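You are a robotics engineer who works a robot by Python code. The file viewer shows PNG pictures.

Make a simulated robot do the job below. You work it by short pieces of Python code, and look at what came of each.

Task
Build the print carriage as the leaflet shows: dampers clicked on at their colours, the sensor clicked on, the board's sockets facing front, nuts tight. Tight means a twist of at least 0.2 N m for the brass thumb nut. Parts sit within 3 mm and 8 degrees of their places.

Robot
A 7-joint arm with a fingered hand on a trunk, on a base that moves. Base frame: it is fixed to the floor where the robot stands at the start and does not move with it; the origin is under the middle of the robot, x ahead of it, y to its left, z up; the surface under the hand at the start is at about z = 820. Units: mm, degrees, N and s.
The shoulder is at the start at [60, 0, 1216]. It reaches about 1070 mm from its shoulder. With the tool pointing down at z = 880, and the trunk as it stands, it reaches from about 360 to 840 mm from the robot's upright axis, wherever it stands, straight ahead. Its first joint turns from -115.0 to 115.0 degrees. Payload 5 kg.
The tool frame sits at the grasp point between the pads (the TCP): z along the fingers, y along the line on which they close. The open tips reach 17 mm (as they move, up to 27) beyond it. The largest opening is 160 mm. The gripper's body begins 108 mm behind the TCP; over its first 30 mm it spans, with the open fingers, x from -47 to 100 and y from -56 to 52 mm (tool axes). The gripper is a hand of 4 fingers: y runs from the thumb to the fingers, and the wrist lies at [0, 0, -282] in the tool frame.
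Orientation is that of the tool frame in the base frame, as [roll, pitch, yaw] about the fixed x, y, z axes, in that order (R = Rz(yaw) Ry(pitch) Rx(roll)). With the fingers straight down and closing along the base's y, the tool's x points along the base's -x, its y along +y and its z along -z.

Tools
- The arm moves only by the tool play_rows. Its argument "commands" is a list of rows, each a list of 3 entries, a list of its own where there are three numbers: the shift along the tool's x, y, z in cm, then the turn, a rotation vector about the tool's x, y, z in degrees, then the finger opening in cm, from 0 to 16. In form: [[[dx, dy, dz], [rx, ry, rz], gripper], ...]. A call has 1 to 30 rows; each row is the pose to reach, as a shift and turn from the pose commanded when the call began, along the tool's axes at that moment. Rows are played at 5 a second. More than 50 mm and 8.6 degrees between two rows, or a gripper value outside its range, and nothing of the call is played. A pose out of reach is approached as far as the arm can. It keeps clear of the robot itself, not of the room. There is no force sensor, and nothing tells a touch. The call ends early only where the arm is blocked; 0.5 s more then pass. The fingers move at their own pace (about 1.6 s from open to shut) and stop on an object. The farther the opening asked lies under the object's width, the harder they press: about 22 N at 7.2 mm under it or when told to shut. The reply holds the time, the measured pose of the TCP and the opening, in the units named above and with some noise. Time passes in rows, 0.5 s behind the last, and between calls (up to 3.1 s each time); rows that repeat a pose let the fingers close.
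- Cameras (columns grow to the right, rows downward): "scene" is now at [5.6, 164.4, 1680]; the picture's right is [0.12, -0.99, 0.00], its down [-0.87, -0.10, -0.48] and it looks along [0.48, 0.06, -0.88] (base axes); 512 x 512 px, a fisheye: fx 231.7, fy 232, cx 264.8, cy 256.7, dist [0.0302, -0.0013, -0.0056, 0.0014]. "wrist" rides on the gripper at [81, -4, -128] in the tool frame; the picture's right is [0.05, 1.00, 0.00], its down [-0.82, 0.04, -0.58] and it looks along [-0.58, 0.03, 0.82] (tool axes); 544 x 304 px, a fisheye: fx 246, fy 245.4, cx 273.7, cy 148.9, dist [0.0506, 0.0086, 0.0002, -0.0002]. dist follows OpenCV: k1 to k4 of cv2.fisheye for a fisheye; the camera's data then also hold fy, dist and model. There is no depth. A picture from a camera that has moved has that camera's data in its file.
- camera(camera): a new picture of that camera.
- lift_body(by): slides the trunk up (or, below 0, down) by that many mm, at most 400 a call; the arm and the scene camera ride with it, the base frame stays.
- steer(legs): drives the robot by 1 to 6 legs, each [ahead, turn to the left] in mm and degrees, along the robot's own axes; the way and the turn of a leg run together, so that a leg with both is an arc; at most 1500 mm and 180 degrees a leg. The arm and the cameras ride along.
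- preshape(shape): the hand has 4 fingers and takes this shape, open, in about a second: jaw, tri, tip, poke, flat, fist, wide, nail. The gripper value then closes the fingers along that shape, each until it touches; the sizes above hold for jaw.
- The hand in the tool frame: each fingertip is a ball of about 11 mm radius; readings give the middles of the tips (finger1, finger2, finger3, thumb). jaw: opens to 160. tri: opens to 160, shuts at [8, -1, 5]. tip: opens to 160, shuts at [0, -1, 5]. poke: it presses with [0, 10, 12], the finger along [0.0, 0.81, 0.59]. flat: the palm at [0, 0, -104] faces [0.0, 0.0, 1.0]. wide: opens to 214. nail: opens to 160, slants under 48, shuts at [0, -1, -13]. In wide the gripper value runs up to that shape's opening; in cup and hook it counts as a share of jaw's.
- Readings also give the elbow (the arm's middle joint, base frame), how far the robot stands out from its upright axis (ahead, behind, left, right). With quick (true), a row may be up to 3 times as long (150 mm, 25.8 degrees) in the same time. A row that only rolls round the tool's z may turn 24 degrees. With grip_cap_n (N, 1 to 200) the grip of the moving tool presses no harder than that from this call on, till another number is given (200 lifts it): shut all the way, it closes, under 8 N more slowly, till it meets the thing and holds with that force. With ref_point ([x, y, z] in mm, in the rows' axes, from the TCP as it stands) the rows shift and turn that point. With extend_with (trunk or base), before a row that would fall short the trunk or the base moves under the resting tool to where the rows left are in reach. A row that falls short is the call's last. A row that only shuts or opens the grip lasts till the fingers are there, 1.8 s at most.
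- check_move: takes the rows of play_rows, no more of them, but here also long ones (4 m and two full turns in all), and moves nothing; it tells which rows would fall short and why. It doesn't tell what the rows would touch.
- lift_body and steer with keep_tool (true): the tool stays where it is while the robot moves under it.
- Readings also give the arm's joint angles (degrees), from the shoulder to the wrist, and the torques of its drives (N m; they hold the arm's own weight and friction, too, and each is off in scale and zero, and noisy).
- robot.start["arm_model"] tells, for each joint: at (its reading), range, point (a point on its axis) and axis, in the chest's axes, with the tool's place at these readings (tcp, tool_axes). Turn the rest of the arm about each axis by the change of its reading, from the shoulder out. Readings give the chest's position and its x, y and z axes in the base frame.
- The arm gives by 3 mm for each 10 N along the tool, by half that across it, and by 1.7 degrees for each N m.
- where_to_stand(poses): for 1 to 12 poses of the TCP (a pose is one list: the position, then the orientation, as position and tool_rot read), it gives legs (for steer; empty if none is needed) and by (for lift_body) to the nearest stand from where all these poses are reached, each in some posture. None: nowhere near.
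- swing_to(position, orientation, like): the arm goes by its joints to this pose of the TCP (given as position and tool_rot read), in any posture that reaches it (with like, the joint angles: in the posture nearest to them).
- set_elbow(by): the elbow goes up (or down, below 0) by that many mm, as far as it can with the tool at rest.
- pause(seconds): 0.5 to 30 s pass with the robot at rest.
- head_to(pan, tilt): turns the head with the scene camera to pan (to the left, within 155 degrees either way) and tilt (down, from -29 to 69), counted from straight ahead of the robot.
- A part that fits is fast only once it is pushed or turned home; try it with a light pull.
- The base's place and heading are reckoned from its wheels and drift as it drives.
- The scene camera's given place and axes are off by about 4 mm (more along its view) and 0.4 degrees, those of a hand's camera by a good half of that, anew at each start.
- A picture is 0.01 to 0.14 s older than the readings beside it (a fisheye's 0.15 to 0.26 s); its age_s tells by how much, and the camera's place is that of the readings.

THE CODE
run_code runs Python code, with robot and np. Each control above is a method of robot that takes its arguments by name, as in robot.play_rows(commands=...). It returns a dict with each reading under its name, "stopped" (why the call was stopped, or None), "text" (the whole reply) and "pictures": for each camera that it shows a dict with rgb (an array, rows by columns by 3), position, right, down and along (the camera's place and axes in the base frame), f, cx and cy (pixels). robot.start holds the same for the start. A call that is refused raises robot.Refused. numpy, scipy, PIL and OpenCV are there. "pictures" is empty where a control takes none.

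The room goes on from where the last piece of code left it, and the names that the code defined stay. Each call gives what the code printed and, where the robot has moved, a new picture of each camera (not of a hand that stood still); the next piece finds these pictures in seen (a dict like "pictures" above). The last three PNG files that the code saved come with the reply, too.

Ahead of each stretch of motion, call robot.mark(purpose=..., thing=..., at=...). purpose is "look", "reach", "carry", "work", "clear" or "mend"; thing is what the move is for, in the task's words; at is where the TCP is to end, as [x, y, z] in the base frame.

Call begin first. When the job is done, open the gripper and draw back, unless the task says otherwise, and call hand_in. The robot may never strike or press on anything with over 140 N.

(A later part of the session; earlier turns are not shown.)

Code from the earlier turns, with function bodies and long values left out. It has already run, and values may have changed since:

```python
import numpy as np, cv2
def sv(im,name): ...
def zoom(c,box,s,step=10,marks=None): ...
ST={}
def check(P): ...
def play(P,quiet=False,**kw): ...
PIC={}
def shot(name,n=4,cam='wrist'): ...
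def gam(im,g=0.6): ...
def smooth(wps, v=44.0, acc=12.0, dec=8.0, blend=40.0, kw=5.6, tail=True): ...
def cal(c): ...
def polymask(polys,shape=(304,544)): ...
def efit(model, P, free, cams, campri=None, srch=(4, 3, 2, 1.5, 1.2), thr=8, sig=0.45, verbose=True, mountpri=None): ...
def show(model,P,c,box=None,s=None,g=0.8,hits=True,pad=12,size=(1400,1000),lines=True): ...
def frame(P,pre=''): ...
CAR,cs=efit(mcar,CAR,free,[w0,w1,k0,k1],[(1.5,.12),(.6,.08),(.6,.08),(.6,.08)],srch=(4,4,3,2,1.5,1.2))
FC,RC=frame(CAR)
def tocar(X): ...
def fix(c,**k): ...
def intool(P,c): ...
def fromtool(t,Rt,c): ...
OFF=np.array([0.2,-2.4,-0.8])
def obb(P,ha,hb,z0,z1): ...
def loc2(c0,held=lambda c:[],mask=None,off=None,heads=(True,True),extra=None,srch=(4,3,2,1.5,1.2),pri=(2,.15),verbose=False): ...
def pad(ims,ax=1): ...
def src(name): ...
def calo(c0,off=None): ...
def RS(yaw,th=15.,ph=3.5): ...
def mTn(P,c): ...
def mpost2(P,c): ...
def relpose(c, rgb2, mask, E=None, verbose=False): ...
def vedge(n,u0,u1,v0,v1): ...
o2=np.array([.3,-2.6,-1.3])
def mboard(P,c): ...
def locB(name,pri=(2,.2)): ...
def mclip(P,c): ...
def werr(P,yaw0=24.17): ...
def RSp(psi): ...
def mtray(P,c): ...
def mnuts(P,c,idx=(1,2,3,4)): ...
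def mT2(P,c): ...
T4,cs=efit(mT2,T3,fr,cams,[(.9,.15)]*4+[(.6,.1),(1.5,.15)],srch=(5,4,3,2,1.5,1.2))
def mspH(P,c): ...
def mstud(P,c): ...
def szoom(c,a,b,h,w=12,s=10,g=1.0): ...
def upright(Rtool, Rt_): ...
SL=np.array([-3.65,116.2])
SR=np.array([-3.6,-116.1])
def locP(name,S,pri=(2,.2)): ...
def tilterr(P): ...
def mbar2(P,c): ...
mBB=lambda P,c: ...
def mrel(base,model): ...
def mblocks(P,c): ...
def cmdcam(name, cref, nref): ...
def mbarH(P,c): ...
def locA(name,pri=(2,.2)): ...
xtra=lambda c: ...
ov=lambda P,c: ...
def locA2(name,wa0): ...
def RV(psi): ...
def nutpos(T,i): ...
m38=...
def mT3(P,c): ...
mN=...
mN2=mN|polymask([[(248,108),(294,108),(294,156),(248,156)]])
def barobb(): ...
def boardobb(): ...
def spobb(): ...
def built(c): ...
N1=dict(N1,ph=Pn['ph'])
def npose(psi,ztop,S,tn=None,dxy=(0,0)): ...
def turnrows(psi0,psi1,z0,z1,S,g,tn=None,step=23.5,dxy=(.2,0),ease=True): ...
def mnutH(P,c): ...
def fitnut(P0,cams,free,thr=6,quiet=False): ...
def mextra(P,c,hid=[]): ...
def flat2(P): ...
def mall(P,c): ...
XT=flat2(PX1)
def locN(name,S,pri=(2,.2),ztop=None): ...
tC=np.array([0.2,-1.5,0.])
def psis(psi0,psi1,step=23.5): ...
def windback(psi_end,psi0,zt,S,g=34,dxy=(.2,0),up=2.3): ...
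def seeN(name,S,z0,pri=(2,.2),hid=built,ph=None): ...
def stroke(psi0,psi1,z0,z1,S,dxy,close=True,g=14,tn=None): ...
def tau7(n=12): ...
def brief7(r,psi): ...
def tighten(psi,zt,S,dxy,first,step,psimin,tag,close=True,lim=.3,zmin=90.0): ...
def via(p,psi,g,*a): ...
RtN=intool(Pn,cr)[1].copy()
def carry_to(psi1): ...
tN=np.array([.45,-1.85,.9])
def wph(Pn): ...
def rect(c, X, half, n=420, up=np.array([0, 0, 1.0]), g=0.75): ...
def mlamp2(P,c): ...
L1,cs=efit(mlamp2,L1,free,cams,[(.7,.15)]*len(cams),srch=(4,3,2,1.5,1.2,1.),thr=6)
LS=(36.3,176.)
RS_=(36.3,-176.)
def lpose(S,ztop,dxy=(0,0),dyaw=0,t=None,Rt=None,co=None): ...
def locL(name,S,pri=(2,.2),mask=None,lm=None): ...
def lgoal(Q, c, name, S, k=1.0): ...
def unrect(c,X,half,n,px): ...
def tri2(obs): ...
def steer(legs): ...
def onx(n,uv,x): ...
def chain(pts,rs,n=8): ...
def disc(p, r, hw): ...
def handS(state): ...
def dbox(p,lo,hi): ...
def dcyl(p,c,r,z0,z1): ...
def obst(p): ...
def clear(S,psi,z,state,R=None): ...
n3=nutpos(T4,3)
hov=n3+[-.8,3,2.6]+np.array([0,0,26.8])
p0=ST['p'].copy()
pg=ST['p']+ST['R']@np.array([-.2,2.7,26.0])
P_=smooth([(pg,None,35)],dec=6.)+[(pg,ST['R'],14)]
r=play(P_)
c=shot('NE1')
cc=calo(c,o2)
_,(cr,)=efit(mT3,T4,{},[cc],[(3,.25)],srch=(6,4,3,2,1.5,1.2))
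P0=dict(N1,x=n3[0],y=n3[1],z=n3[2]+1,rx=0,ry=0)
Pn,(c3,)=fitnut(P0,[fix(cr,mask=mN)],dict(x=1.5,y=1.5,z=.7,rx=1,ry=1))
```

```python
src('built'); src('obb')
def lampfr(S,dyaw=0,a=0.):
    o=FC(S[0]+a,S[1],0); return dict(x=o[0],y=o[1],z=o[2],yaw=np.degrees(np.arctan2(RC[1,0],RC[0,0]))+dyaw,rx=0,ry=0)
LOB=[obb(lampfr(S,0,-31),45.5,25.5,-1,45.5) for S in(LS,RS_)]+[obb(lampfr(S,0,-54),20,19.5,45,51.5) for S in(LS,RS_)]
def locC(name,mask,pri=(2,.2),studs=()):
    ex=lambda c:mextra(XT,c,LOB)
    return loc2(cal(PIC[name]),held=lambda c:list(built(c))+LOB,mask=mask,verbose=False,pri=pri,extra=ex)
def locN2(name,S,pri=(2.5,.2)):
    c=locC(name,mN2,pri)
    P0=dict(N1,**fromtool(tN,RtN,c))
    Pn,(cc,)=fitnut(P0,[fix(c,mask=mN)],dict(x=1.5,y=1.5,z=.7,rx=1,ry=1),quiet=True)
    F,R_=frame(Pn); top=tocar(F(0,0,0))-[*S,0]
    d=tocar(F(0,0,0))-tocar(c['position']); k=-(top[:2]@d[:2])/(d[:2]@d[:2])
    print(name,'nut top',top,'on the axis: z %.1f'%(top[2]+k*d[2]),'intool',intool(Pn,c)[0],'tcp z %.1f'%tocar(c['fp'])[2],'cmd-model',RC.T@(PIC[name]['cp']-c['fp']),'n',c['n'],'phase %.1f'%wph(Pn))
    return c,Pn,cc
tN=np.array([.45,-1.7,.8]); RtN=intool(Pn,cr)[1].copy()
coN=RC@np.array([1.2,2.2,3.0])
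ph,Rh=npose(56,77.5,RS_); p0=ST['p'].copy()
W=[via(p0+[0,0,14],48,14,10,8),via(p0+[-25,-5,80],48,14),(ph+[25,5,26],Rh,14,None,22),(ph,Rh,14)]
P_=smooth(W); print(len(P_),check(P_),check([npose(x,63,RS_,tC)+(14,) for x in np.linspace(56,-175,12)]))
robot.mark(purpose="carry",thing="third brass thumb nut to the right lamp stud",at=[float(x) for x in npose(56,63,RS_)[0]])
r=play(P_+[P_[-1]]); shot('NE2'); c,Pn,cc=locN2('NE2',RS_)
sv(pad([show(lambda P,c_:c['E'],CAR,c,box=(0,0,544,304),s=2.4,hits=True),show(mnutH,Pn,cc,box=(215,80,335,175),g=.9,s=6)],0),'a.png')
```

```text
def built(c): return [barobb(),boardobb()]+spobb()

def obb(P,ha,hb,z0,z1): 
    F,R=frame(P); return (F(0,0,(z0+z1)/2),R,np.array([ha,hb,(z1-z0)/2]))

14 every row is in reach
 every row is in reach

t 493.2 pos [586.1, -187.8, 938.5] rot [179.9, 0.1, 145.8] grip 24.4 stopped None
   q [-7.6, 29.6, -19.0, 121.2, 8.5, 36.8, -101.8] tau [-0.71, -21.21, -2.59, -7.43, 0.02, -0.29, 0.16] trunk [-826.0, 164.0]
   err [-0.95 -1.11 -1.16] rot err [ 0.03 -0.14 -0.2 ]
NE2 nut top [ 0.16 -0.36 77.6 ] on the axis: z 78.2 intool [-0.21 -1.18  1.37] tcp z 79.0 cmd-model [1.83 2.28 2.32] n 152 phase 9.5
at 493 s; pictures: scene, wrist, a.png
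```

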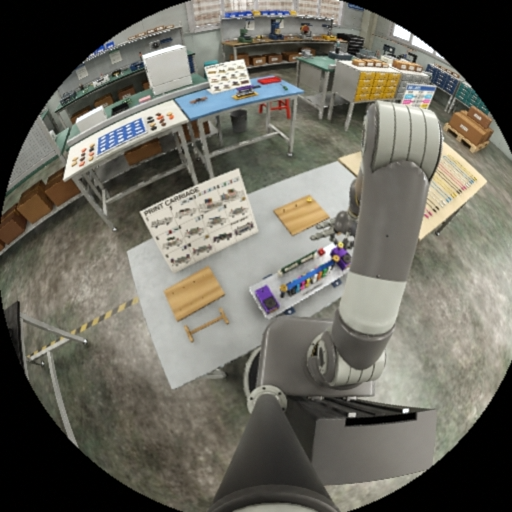

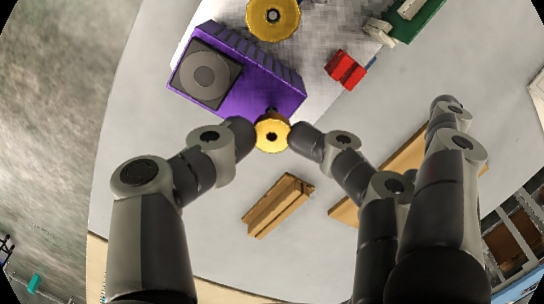

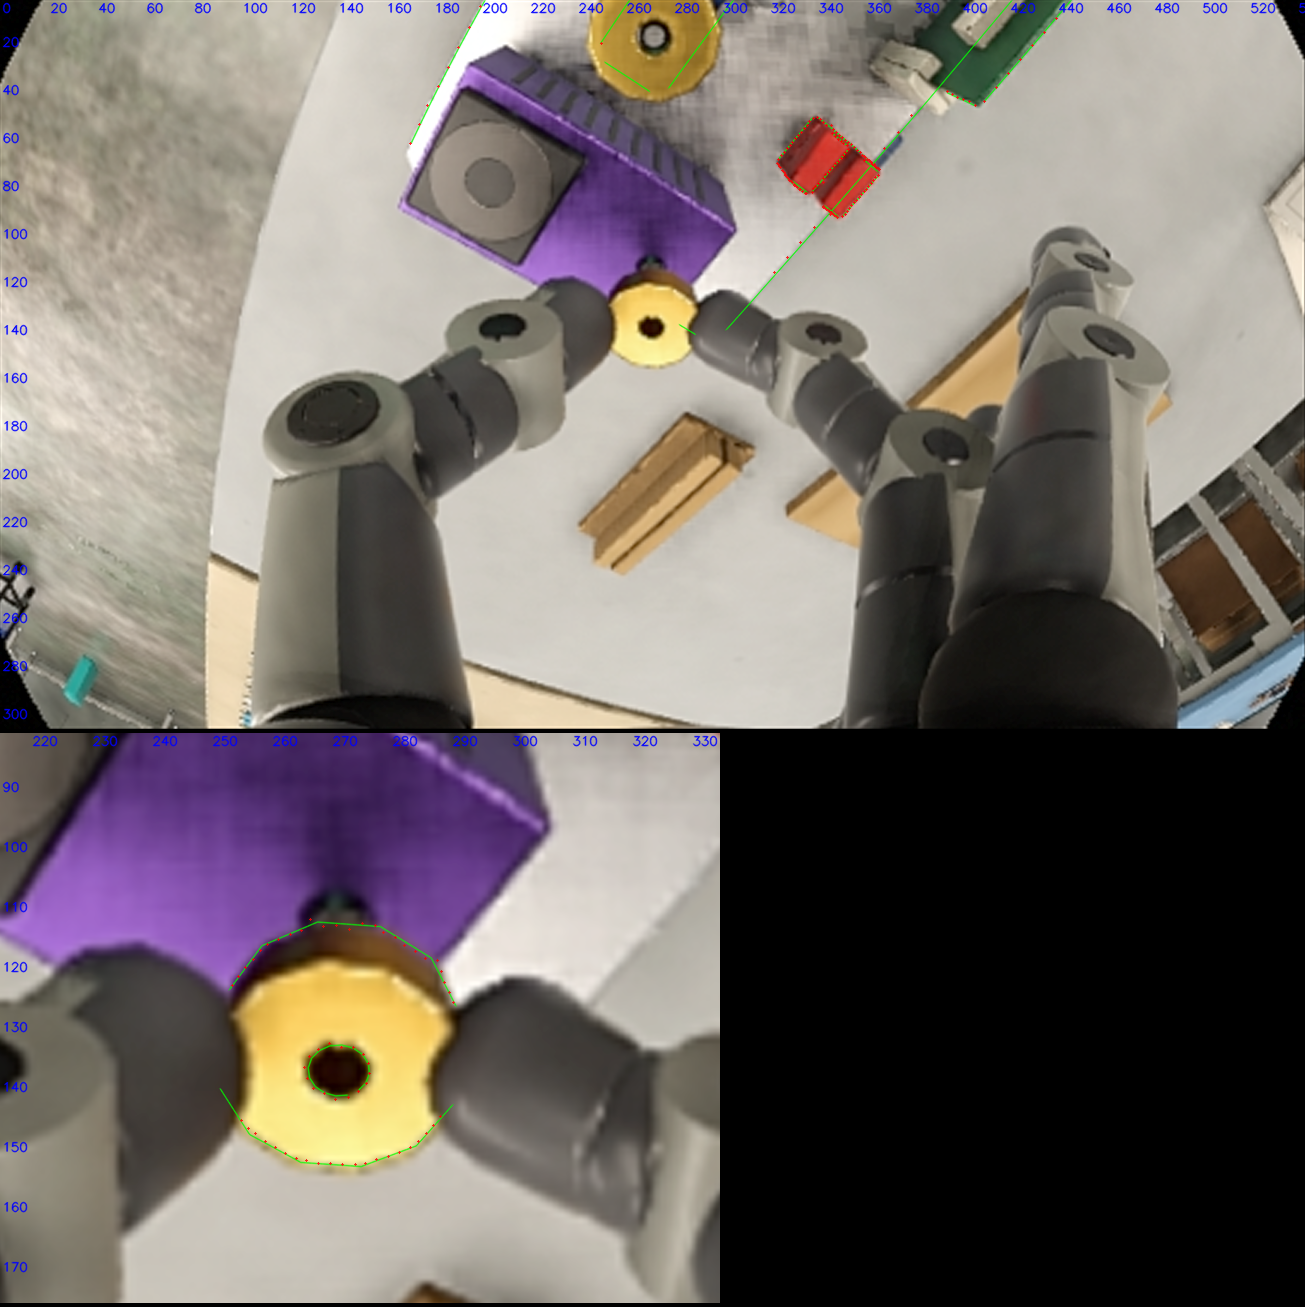

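```python
DR=(0,.2)
r=play([npose(56,z,RS_,None,DR)+(14,) for z in(75,72.5,70.5,69,67.5,67,67)],quiet=True); brief7(r,56); shot('NE3'); c,Pn,cc=locN2('NE3',RS_)
if tocar(frame(Pn)[0](0,0,0))[2]<69 and r['position'][2]-ST['p'][2]<.5:
    robot.mark(purpose="work",thing="brass thumb nut on the right lamp stud",at=[float(x) for x in npose(56,61.5,RS_)[0]])
    r=play([npose(56,z,RS_,None,DR)+(14,) for z in(65,63,61.4)],quiet=True); brief7(r,56); shot('NE4'); c,Pn,cc=locN2('NE4',RS_)
sv(show(mnutH,Pn,cc,box=(215,80,335,175),g=.9,s=6),'a.png')
```

```text
psi 56 t 494.8 tau7 0.06 tau [-0.22, -21.65, -2.34, -7.19, -0.06, -0.28] g 24.0 tips [[0.0, 18.1, 4.7], [0.2, -22.9, 3.6]] roterr -0.20 zerr -0.8
NE3 nut top [-0.32  0.13 66.66] on the axis: z 66.2 intool [ 0.05 -1.19  1.09] tcp z 67.8 cmd-model [2.17 2.21 3.05] n 151 phase 7.0
psi 56 t 495.6 tau7 0.07 tau [-0.01, -20.38, -3.03, -6.52, -0.26, -0.43] g 23.0 tips [[0.0, 18.1, 4.7], [0.2, -22.9, 3.6]] roterr -0.20 zerr 1.6
NE4 nut top [-0.35 -0.08 63.65] on the axis: z 63.5 intool [ 0.19 -1.71  1.02] tcp z 64.7 cmd-model [1.67 2.26 0.53] n 149 phase 5.4
at 496 s; pictures: scene, wrist, a.png
```

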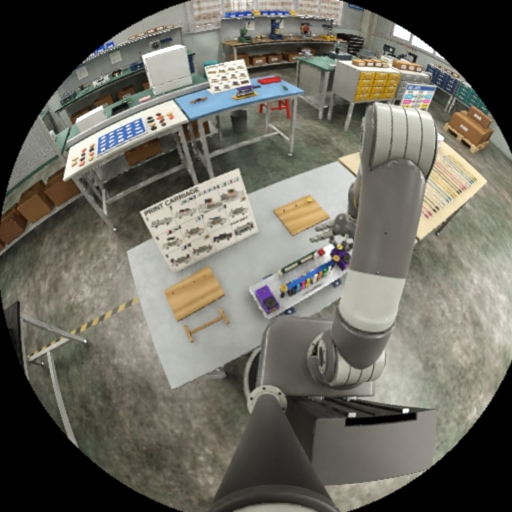

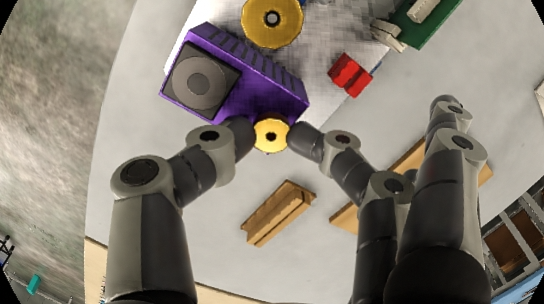

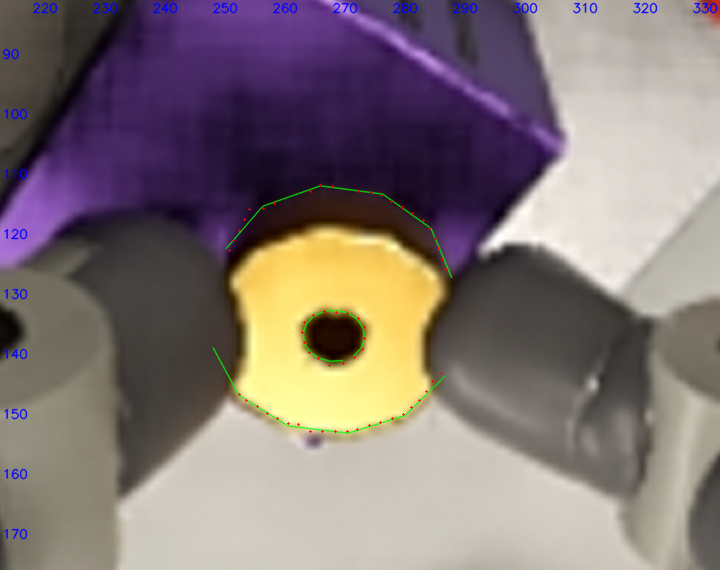

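```python
tN=np.array([.2,-1.5,1.]); DR=(.4,.1)
r=play(stroke(56,-166,61.6,61.4,RS_,DR,close=False,tn=tN),quiet=True); brief7(r,-166); print(r['joint angles'],np.array(r['position'])-ST['p']); shot('NE5'); c,Pn,cc=locN2('NE5',RS_)
sv(pad([show(lambda P,c_:c['E'],CAR,c,box=(0,0,544,304),s=2.4,hits=True),show(mnutH,Pn,cc,box=(215,80,335,175),g=.9,s=6)],0),'a.png')
```

```text
psi -166 t 498.1 tau7 0.17 tau [0.46, -18.16, -10.5, -3.24, -0.6, -0.39] g 22.7 tips [[0.0, 18.1, 4.7], [0.2, -22.9, 3.6]] roterr -0.10 zerr 0.6
[-45.2, 58.8, -68.6, 121.2, 52.0, 68.1, 71.0] [ 0.55 -0.24  0.64]
NE5 nut top [ 0.88 -1.67 64.87] on the axis: z 62.5 intool [ 0.22 -1.87  0.93] tcp z 65.8 cmd-model [ 1.09  3.89 -0.4 ] n 201 phase 24.8
at 498 s; pictures: scene, wrist, a.png
```

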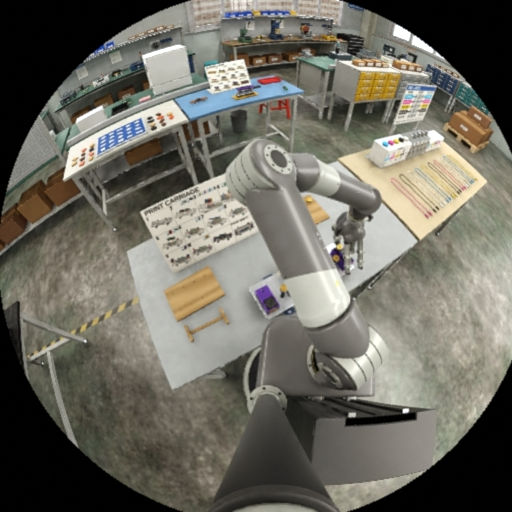

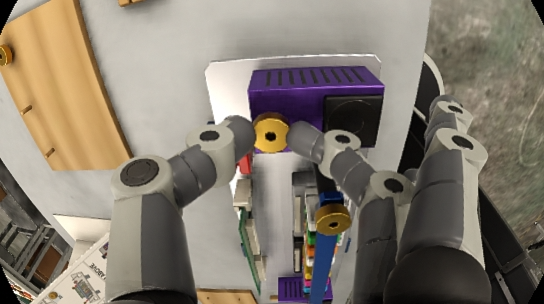

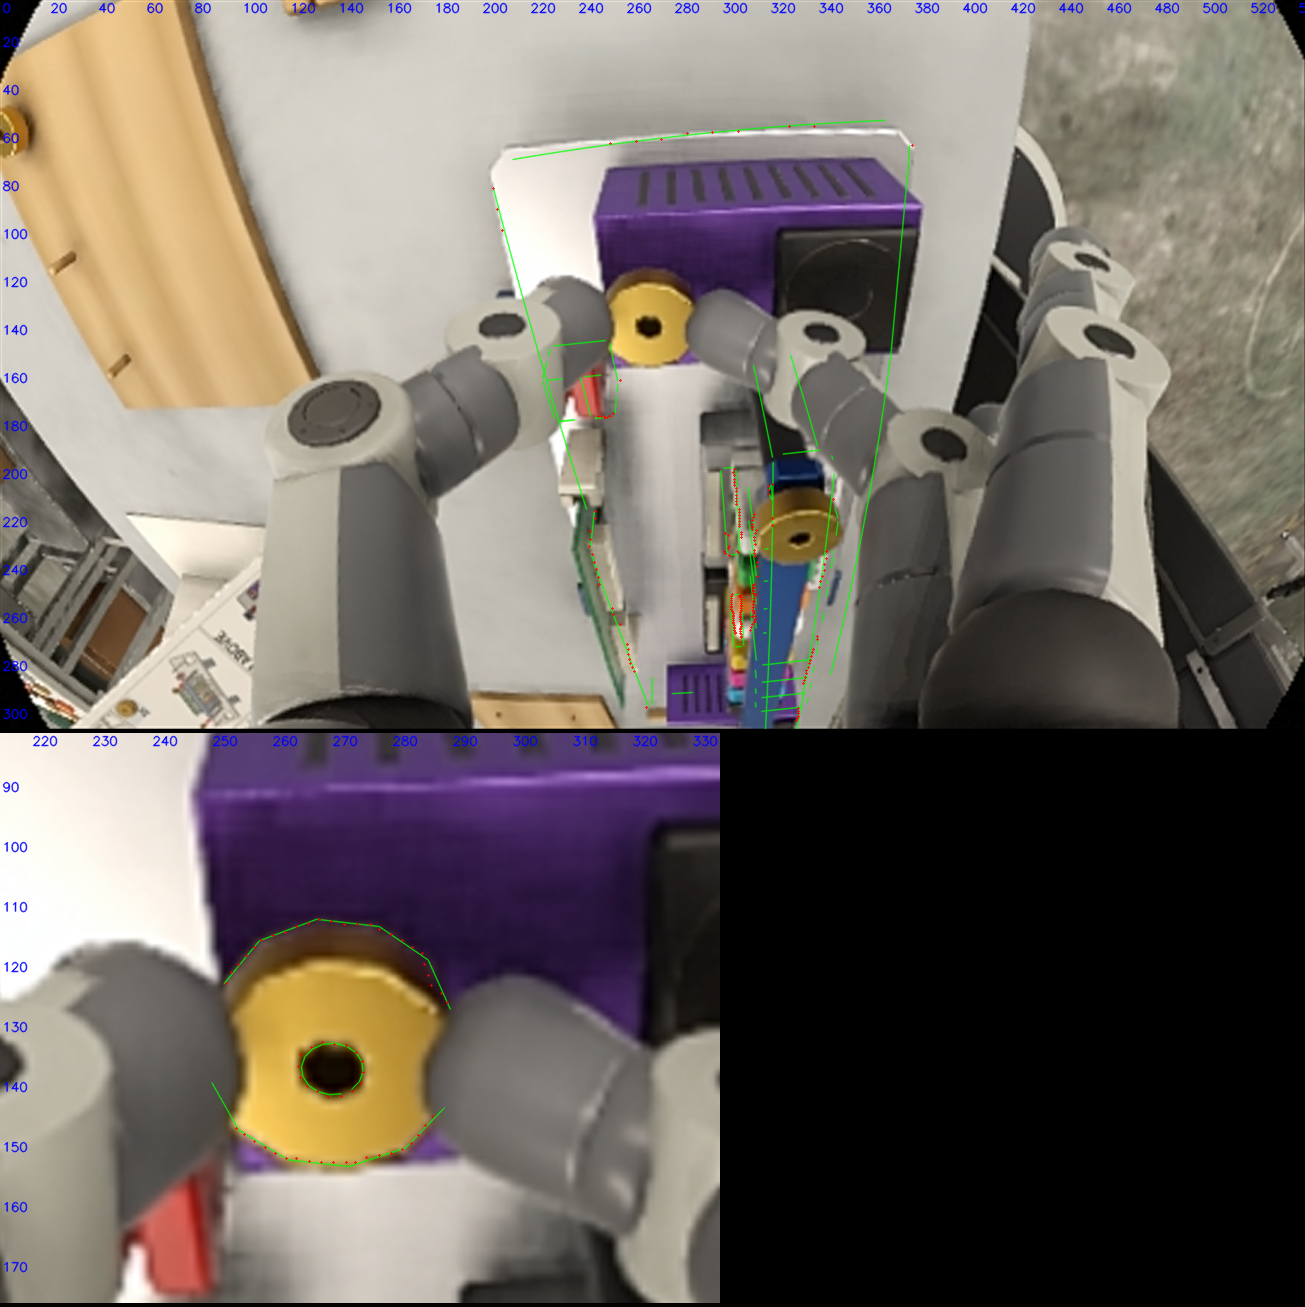

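```python
def wind2(psi_end,psi0,zt,S,dxy,up=6.5):
    ps_=psis(psi_end,psi0)
    return [(ST['p'],ST['R'],29)]+[npose(x,zt+up,S,tC,dxy)+(33,) for x in ps_[:-2]]+[npose(ps_[-2],zt+up,S,tC,dxy)+(30,),npose(psi0,zt+1.5,S,tC,dxy)+(30,),npose(psi0,zt,S,tC,dxy)+(30,)]
def cycle(psi_end,psi0,psi1,z0,z1,S,dxy,g,name):
    r=play(wind2(psi_end,psi0,z0,S,dxy),quiet=True); e0=np.array(r['position'])-ST['p']
    if r['stopped'] or np.linalg.norm(e0)>3.5: print('windback',e0); return False
    r=play(stroke(psi0,psi1,z0,z1,S,dxy,g=g),quiet=True); brief7(r,psi1); e=np.array(r['position'])-ST['p']; print('   ',r['joint angles'],'err open',e0,'err',e)
    shot(name)
    return not(r['stopped'] or r['joint torques'][6]>.32 or np.linalg.norm(e)>3.5)
pe=-166; names=['NE5']
for k,(z0,z1,g) in enumerate([(63,62.4,14),(62.4,61.9,14),(61.9,61.7,18),(61.7,61.7,18)]):
    n='NF%d'%k; ok=cycle(pe,56,-172,z0,z1,RS_,DR,g,n); pe=-172
    if n in PIC: names.append(n)
    if not ok: break
sv(pad([gam(zoom(PIC[n],(238,100,302,165),4.5,0),.8) for n in names],1),'a.png')
```

```text
psi -172 t 505.0 tau7 0.02 tau [1.44, -20.35, -14.19, -3.93, -0.5, -0.84] g 19.5 tips [[-0.1, 18.6, 6.5], [0.6, -22.0, 3.9]] roterr -0.30 zerr -1.9
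    [-45.9, 60.5, -69.6, 121.2, 53.2, 69.5, 76.1] err open [ 0.44 -1.94 -2.26] err [ 1.46  0.11 -1.86]
psi -172 t 512.6 tau7 0.11 tau [0.68, -18.39, -12.59, -2.86, -0.66, -0.76] g 19.4 tips [[0.4, 18.7, 6.6], [0.1, -21.8, 4.4]] roterr -0.30 zerr -1.8
    [-46.2, 61.0, -69.9, 121.3, 53.5, 69.9, 75.8] err open [-0.56 -0.74 -1.76] err [ 1.66  0.01 -1.76]
psi -172 t 519.9 tau7 -0.01 tau [0.53, -19.61, -12.59, -3.83, -0.63, -0.7] g 19.6 tips [[-0.5, 19.3, 5.9], [-0.1, -24.5, 4.2]] roterr -0.30 zerr -3.1
    [-46.0, 60.5, -69.7, 121.4, 53.4, 69.5, 75.9] err open [ 0.64 -0.34 -0.26] err [ 1.26 -0.59 -3.06]
psi -172 t 527.0 tau7 0.14 tau [0.57, -19.54, -11.97, -2.79, -0.75, -0.66] g 19.8 tips [[0.7, 20.8, 5.9], [-0.6, -22.9, 3.4]] roterr -0.30 zerr -1.9
    [-46.1, 61.0, -70.0, 121.1, 53.1, 70.3, 75.9] err open [-0.56 -1.64 -0.96] err [ 2.66 -1.39 -1.86]
at 527 s; pictures: scene, wrist, a.png
```

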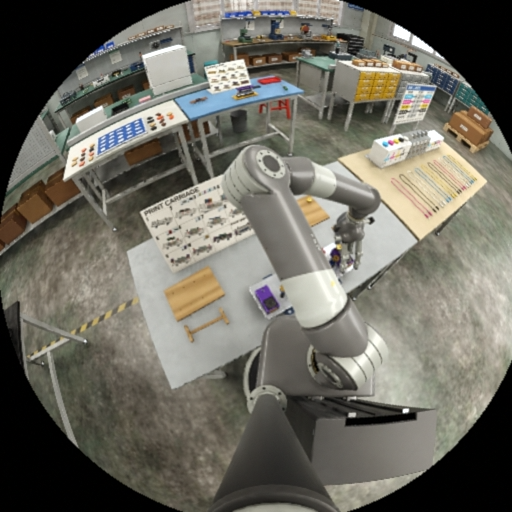

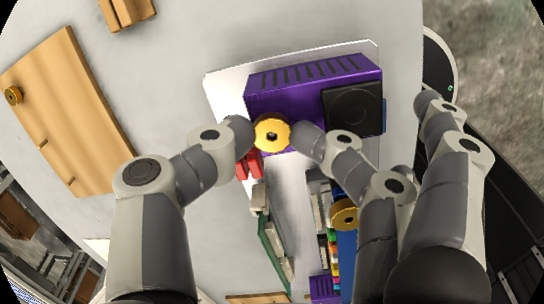

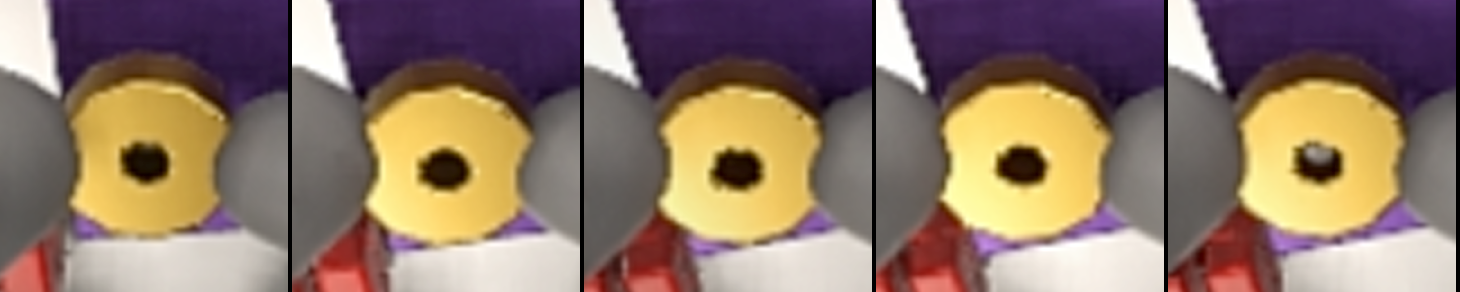

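```python
ok=cycle(-172,56,-172,61.9,61.9,RS_,DR,18,'NF4')
if ok:
    ok=cycle(-172,56,-132,61.9,61.9,RS_,DR,18,'NF5')
n='NF5' if 'NF5' in PIC else 'NF4'
c,Pn,cc=locN2(n,RS_)
sv(pad([gam(zoom(PIC[n],(228,90,312,175),6,0),.8) for n in('NF3','NF4',n)],1),'a.png')
```

```text
psi -172 t 534.2 tau7 -0.01 tau [0.93, -18.82, -13.43, -3.68, -0.53, -0.82] g 22.3 tips [[-0.1, 20.2, 5.9], [0.4, -22.6, 4.8]] roterr -0.20 zerr -0.7
    [-46.0, 60.4, -69.6, 121.3, 53.3, 69.3, 76.2] err open [ 0.24 -0.84 -1.26] err [ 2.26 -1.49 -0.66]
psi -132 t 541.4 tau7 0.17 tau [-0.57, -17.53, -8.01, -1.34, -1.13, 0.24] g 23.0 tips [[-0.6, 19.0, 4.7], [-0.8, -21.4, 3.0]] roterr -0.10 zerr 0.7
    [-42.0, 53.2, -63.4, 120.9, 49.3, 61.1, 42.1] err open [ 0.94 -0.54 -1.86] err [ 3.7  -3.42  0.74]
NF5 nut top [ 1.37 -0.93 61.39] on the axis: z 59.1 intool [-0.95 -1.31  1.51] tcp z 62.9 cmd-model [-0.42  4.21  2.01] n 468 phase 22.5
at 541 s; pictures: scene, wrist, a.png
```

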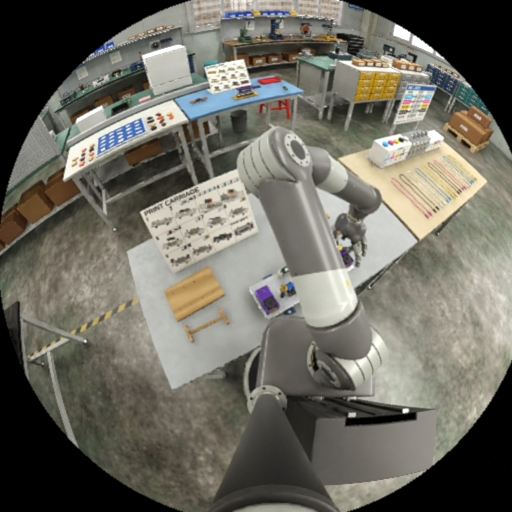

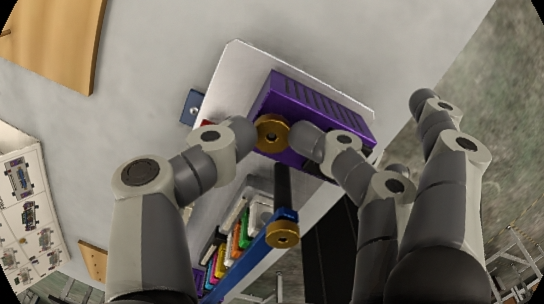

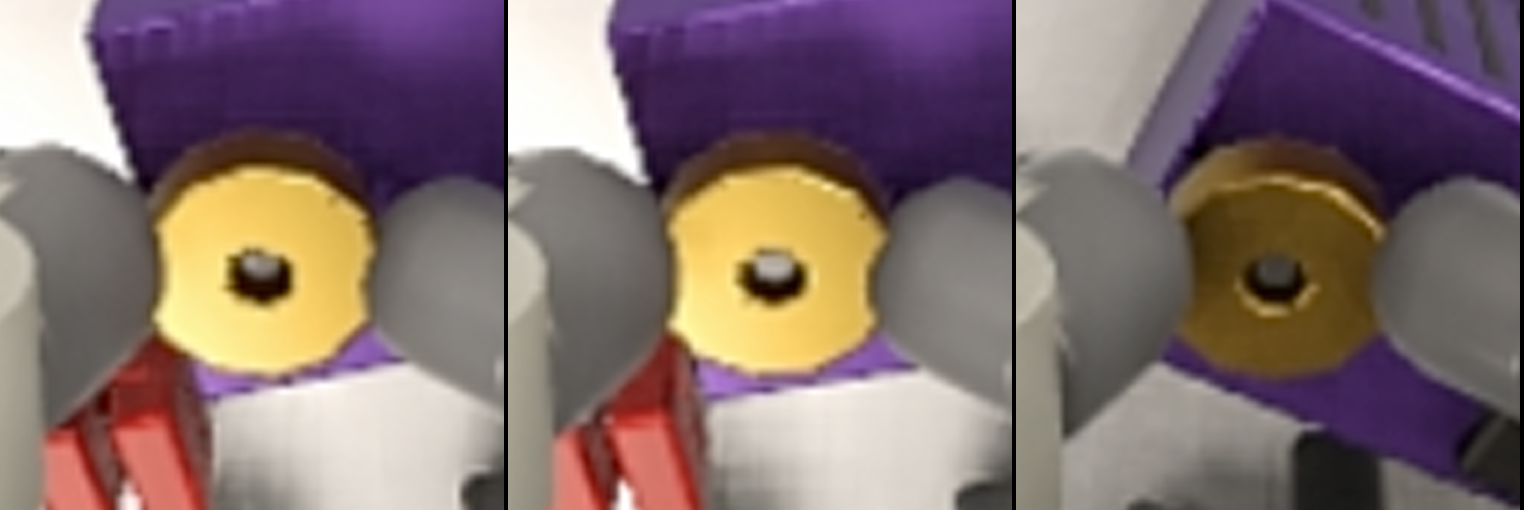

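```python
def tpose(psi,z,S,dxy,phi=4.):
    R=RS(psi,0,phi); return FC(S[0]+dxy[0],S[1]+dxy[1],z-4.5)+coN-R@np.array([.2,-1.5,4.5]),R
def twist(psi,z,S,dxy,n,step,tag,phi=4.):
    names=[]; hi=0
    for k in range(n):
        r=play([tpose(psi-step*f,z,S,dxy,phi)+(14,) for f in(.5,1)],quiet=True); psi-=step; brief7(r,psi); e=np.array(r['position'])-ST['p']; print('     err',e)
        names.append(tag+str(k)); shot(names[-1])
        if r['joint torques'][6]>.38: hi+=1
        if hi>=2 or r['joint torques'][6]>.52 or r['stopped'] or np.linalg.norm(e)>4.5: break
    return psi,names
DR=(.7,-.5); ZT=61.1
rows=[(ST['p'],ST['R'],29),tpose(-131,ZT+.5,RS_,DR)+(29,),tpose(-131,ZT,RS_,DR)+(29,),tpose(-131,ZT,RS_,DR)+(14,)]
r=play(rows,quiet=True); brief7(r,-131); print(np.array(r['position'])-ST['p']); shot('NG')
psi,names=twist(-131,ZT,RS_,DR,3,14,'NG')
sv(pad([gam(zoom(PIC[n],(235,98,305,170),5,0),.8) for n in ['NG']+names],1),'a.png')
```

```text
psi -131 t 543.8 tau7 0.00 tau [-0.3, -20.23, -11.15, -4.7, -0.53, -0.42] g 23.6 tips [[-0.3, 18.1, 5.0], [-0.4, -23.6, 2.4]] roterr -0.10 zerr -1.9
[ 0.25 -1.02 -1.86]
psi -145 t 544.6 tau7 0.19 tau [-0.57, -20.0, -10.68, -4.29, -0.03, -0.13] g 22.2 tips [[-0.3, 18.1, 5.0], [-0.5, -22.7, 3.1]] roterr -0.20 zerr -0.4
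     err [ 0.81 -0.17 -0.36]
psi -159 t 545.4 tau7 0.32 tau [-1.3, -17.96, -10.17, -3.57, 0.15, -0.03] g 21.8 tips [[-0.3, 18.1, 5.0], [-0.5, -22.7, 3.1]] roterr 0.30 zerr 1.0
     err [ 0.8  -0.34  1.04]
psi -173 t 546.3 tau7 0.09 tau [0.51, -16.41, -9.33, -3.25, -0.07, -0.99] g 22.4 tips [[-0.2, 14.0, 3.3], [0.5, -22.5, 3.5]] roterr 0.30 zerr 4.9
     err [-0.48 -1.23  4.94]
at 546 s; pictures: scene, wrist, a.png
```

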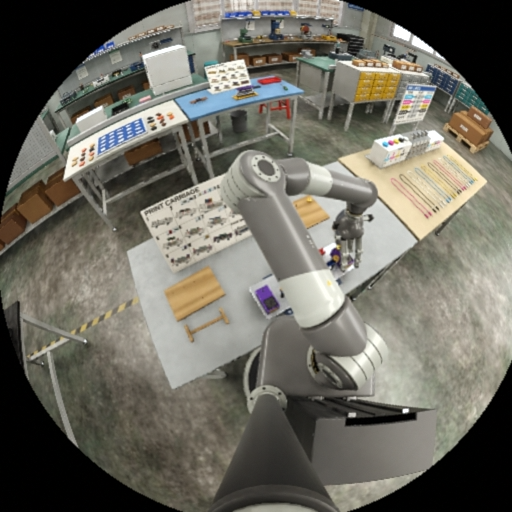

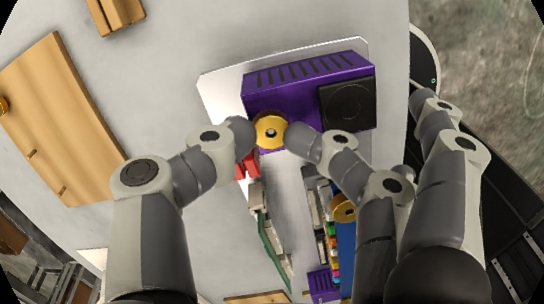

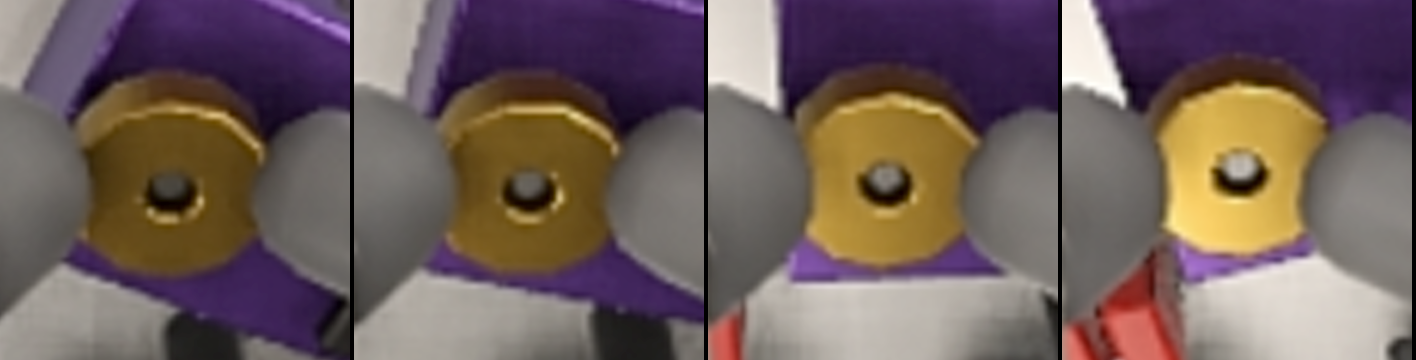

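```python
LR=dict(L1,**dict(lampfr(RS_,-.1),z=FC(0,0,45.)[2]),h=45.,hr=4.2)
mNo3=np.maximum(mN2,polymask([[(248,112),(294,112),(294,158),(248,158)]]))
def locLamp(name,LP,S,mask=None):
    c=fix(cal(PIC[name]),mask=mNo3 if mask is None else mask); c['position']=c['position']+OFF; c['fp']=c['fp']+OFF
    def M(P,c_): return [e for e in mlamp2(P,c_) if e.get('name')!='hole']
    _,(cr,)=efit(M,LP,{},[c],[(4,1.2)],srch=(6,4,3,2,1.5,1.2),thr=5,verbose=False); cr['M']=M
    p=tocar(cr['fp']); Rr=RC.T@cr['fR']; tips=PIC[name]['tips']; f=p+Rr@tips[1]; t=p+Rr@tips[3]
    print(name,'tcp',p-[*S,0],'cmd',tocar(PIC[name]['cp']-coN)-[*S,0],'zerr %.1f'%(PIC[name]['tp']-PIC[name]['cp'])[2],'finger',f-[*S,0],'thumb',t-[*S,0],len(efit.e),'%.2f'%np.median(np.abs(efit.e)))
    return cr
cs=[locLamp(n,LR,RS_) for n in('NE4','NF0','NF3','NF4','NF5','NG','NG0','NG1','NG2')]
sv(pad([pad([show(c['M'],LR,c,s=4,g=.7) for c in cs[5:7]],1),pad([show(c['M'],LR,c,s=4,g=.7) for c in cs[7:9]],1),gam(zoom(PIC['LB6'],(210,18,310,112),7,0),.9)],0),'a.png')
```

```text
NE4 tcp [ 1.36  0.22 64.27] cmd [ 1.68  0.71 62.2 ] zerr 1.6 finger [16.89  9.61 59.78] thumb [-18.26 -11.51  60.4 ] 165 0.18
NF0 tcp [-0.5  -0.2  61.38] cmd [-0.98  0.71 62.4 ] zerr -1.9 finger [-18.54   4.13  54.74] thumb [20.81 -5.82 57.64] 139 0.16
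NF3 tcp [-0.83 -0.18 61.85] cmd [-0.98  0.71 61.7 ] zerr -1.9 finger [-20.95   4.98  55.81] thumb [21.35 -6.03 58.61] 142 0.12
NF4 tcp [-0.58 -0.5  61.54] cmd [-0.98  0.71 61.9 ] zerr -0.7 finger [-20.05   4.57  55.39] thumb [21.28 -6.47 57.03] 136 0.15
NF5 tcp [ 0.32 -4.97 64.36] cmd [-1.05 -0.32 61.9 ] zerr 0.7 finger [-17.24 -11.99  59.27] thumb [19.61  4.47 61.81] 104 0.14
NG tcp [-1.49 -3.42 61.01] cmd [-0.46 -0.82 61.19] zerr -1.9 finger [-18.38 -10.62  57.04] thumb [19.65  6.68 57.31] 109 0.13
NG0 tcp [-1.32 -1.4  61.23] cmd [-0.5  -0.53 61.19] zerr -0.4 finger [-19.3   -5.28  57.44] thumb [20.43  4.16 56.63] 126 0.10
NG1 tcp [-0.94 -0.6  62.38] cmd [-0.47 -0.23 61.19] zerr 1.0 finger [-19.3    0.51  58.57] thumb [21.5  -1.12 57.79] 128 0.15
NG2 tcp [-0.95 -0.28 64.99] cmd [-0.37  0.04 61.19] zerr 4.9 finger [-14.49   3.99  62.66] thumb [20.18 -7.14 59.97] 145 0.12
at 546 s; pictures: a.png
```

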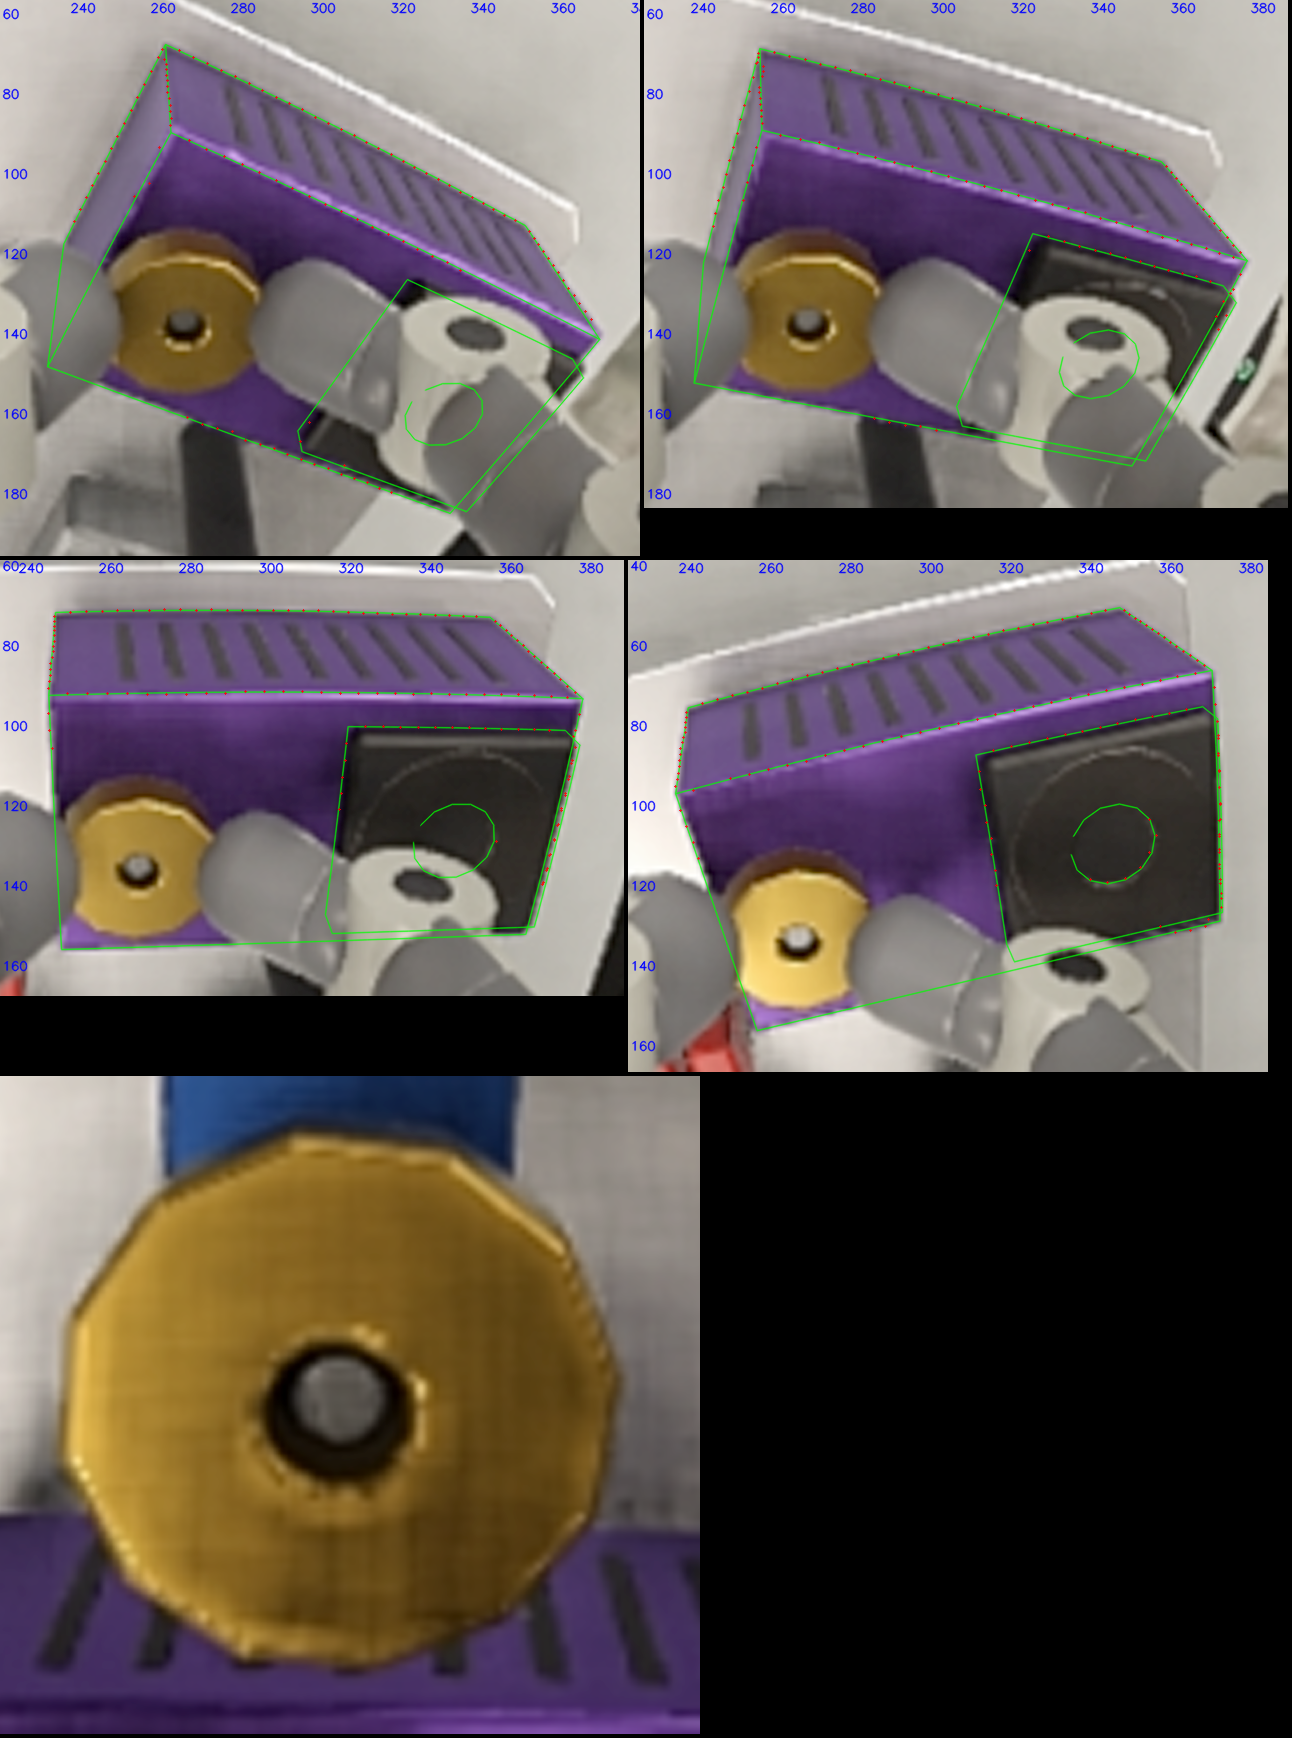

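```python
DR=(.7,0); ZT=59.0
rows=[(ST['p']+[0,0,3],ST['R'],29)]+[tpose(x,z,RS_,DR)+(29,) for x,z in((-165,63),(-157,63),(-149,62.5),(-141,61),(-139,ZT))]+[tpose(-139,ZT,RS_,DR)+(14,)]
r=play(rows,quiet=True); brief7(r,-139); print(np.array(r['position'])-ST['p']); shot('NH'); locLamp('NH',LR,RS_)
psi,names=twist(-139,ZT,RS_,DR,3,11,'NH')
for n in names: locLamp(n,LR,RS_)
sv(pad([gam(zoom(PIC[n],(235,98,305,170),5,0),.8) for n in ['NH']+names],1),'a.png')
```

```text
psi -139 t 548.8 tau7 0.01 tau [-1.19, -19.95, -10.86, -3.74, -0.41, -0.35] g 25.2 tips [[-0.5, 18.3, 4.5], [-0.8, -24.7, 3.8]] roterr -0.20 zerr -0.4
[ 2.26 -1.51 -0.36]
NH tcp [-1.35 -3.   59.64] cmd [-0.49 -0.15 59.09] zerr -0.4 finger [-19.29  -7.7   56.22] thumb [21.83  4.8  54.44] 115 0.10
psi -150 t 549.5 tau7 0.07 tau [-0.82, -20.18, -10.89, -4.21, 0.15, -0.13] g 24.6 tips [[-0.5, 18.3, 4.5], [-0.8, -24.7, 3.8]] roterr -0.10 zerr -0.5
     err [ 2.06 -1.22 -0.46]
psi -161 t 550.3 tau7 0.30 tau [-0.44, -19.71, -11.95, -4.56, -0.19, -0.38] g 24.5 tips [[-0.5, 18.3, 4.5], [-0.2, -23.3, 3.5]] roterr 0.10 zerr -0.3
     err [ 0.31 -0.24 -0.26]
psi -172 t 551.0 tau7 0.37 tau [-0.66, -20.14, -12.0, -3.74, -0.04, -0.11] g 24.4 tips [[-0.5, 18.3, 4.5], [0.5, -23.6, 2.4]] roterr 0.40 zerr -0.2
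     err [ 0.43 -0.07 -0.16]
NH0 tcp [-1.39 -0.81 59.15] cmd [-0.5   0.08 59.09] zerr -0.5 finger [-19.83  -3.15  55.97] thumb [22.57  3.65 53.58] 131 0.14
NH1 tcp [-1.8  -0.73 60.14] cmd [-0.46  0.31 59.09] zerr -0.3 finger [-20.29   0.79  56.79] thumb [21.21 -1.83 55.19] 127 0.13
NH2 tcp [-1.69 -0.26 59.79] cmd [-0.38  0.52 59.09] zerr -0.2 finger [-19.58   4.63  56.4 ] thumb [20.93 -6.32 55.98] 139 0.14
at 551 s; pictures: scene, wrist, a.png
```

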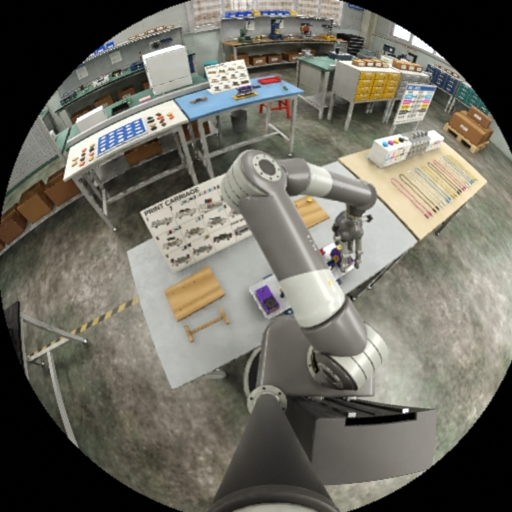

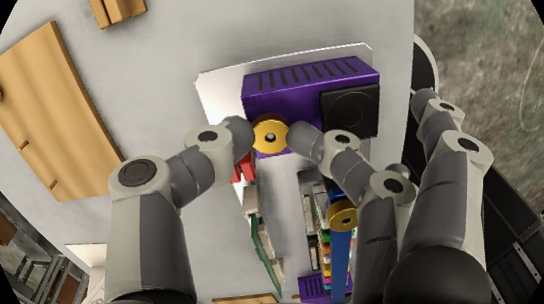

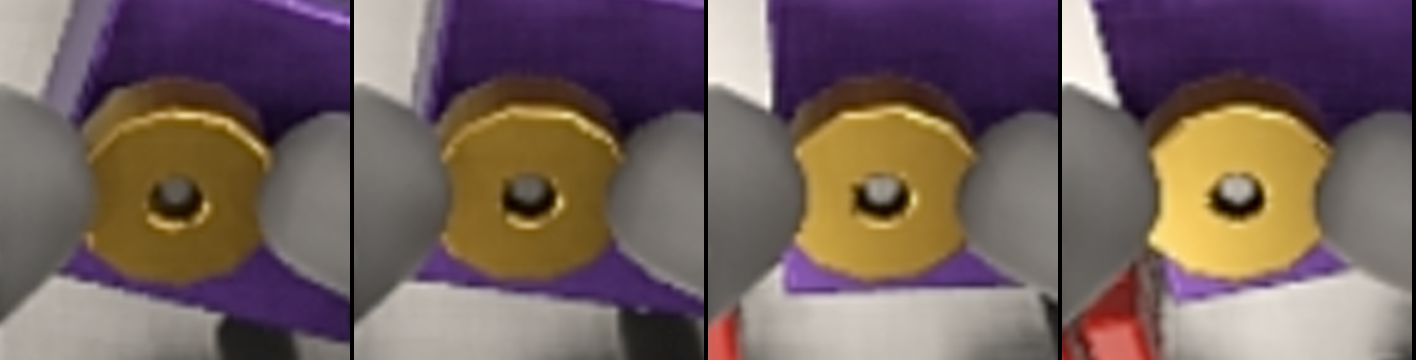

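```python
def phase(name,LP,S,zn=59.):
    c=locLamp(name,LP,S); o=FC(*S,zn); P0=dict(N1,x=o[0],y=o[1],z=o[2],yaw=0,rx=0,ry=0,ph=0)
    Pn,(cc,)=fitnut(P0,[fix(c,mask=mN)],dict(x=1.5,y=1.5,z=.7,rx=.3,ry=.3),quiet=True); print('      phase %.1f'%wph(Pn),tocar(frame(Pn)[0](0,0,0))-[*S,0]); return Pn,cc
out=[phase(n,LR,RS_) for n in('NF5','NG','NG0','NG1','NG2','NH','NH0','NH1','NH2')]
for ps in(-172,-178,-184): print(ps,clear(RS_,ps,59.3,'c',RS(ps,0,4)))
ims=[show(mnutH,P,c,box=(242,105,298,162),s=6,g=.8) for P,c in out]
sv(pad([pad(ims[1:5],1),pad(ims[5:],1)],0),'a.png')
```

```text
NF5 tcp [ 0.32 -4.97 64.36] cmd [-1.05 -0.32 61.9 ] zerr 0.7 finger [-17.24 -11.99  59.27] thumb [19.61  4.47 61.81] 104 0.14
      phase 24.5 [ 0.4  -1.76 59.51]
NG tcp [-1.49 -3.42 61.01] cmd [-0.46 -0.82 61.19] zerr -1.9 finger [-18.38 -10.62  57.04] thumb [19.65  6.68 57.31] 109 0.13
      phase 21.1 [ 0.46 -1.8  59.52]
NG0 tcp [-1.32 -1.4  61.23] cmd [-0.5  -0.53 61.19] zerr -0.4 finger [-19.3   -5.28  57.44] thumb [20.43  4.16 56.63] 126 0.10
      phase 23.1 [ 0.46 -0.7  59.92]
NG1 tcp [-0.94 -0.6  62.38] cmd [-0.47 -0.23 61.19] zerr 1.0 finger [-19.3    0.51  58.57] thumb [21.5  -1.12 57.79] 128 0.15
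      phase 20.2 [ 0.62 -0.41 59.3 ]
NG2 tcp [-0.95 -0.28 64.99] cmd [-0.37  0.04 61.19] zerr 4.9 finger [-14.49   3.99  62.66] thumb [20.18 -7.14 59.97] 145 0.12
      phase 8.7 [ 1.02  0.22 58.65]
NH tcp [-1.35 -3.   59.64] cmd [-0.49 -0.15 59.09] zerr -0.4 finger [-19.29  -7.7   56.22] thumb [21.83  4.8  54.44] 115 0.10
      phase 15.0 [ 0.3  -1.83 59.76]
NH0 tcp [-1.39 -0.81 59.15] cmd [-0.5   0.08 59.09] zerr -0.5 finger [-19.83  -3.15  55.97] thumb [22.57  3.65 53.58] 131 0.14
      phase 17.4 [ 0.73 -0.37 59.46]
NH1 tcp [-1.8  -0.73 60.14] cmd [-0.46  0.31 59.09] zerr -0.3 finger [-20.29   0.79  56.79] thumb [21.21 -1.83 55.19] 127 0.13
      phase 11.8 [ 0.59 -0.13 59.39]
NH2 tcp [-1.69 -0.26 59.79] cmd [-0.38  0.52 59.09] zerr -0.2 finger [-19.58   4.63  56.4 ] thumb [20.93 -6.32 55.98] 139 0.14
      phase 15.6 [ 0.66 -0.12 59.01]
-172 {'thumb': (np.float64(41.15028378420159), 'fan'), 'finger': (np.float64(2.982735283735874), 'fan'), 'idle': (np.float64(11.305539403541408), 'nut')}
-178 {'thumb': (np.float64(40.47665410347332), 'fan'), 'finger': (np.float64(3.6942706976783626), 'fan'), 'idle': (np.float64(5.165562520111324), 'nut')}
-184 {'thumb': (np.float64(39.597569232437294), 'fan'), 'finger': (np.float64(4.611697738688973), 'fan'), 'idle': (np.float64(0.471090040419357), 'nut')}
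at 551 s; pictures: a.png
```

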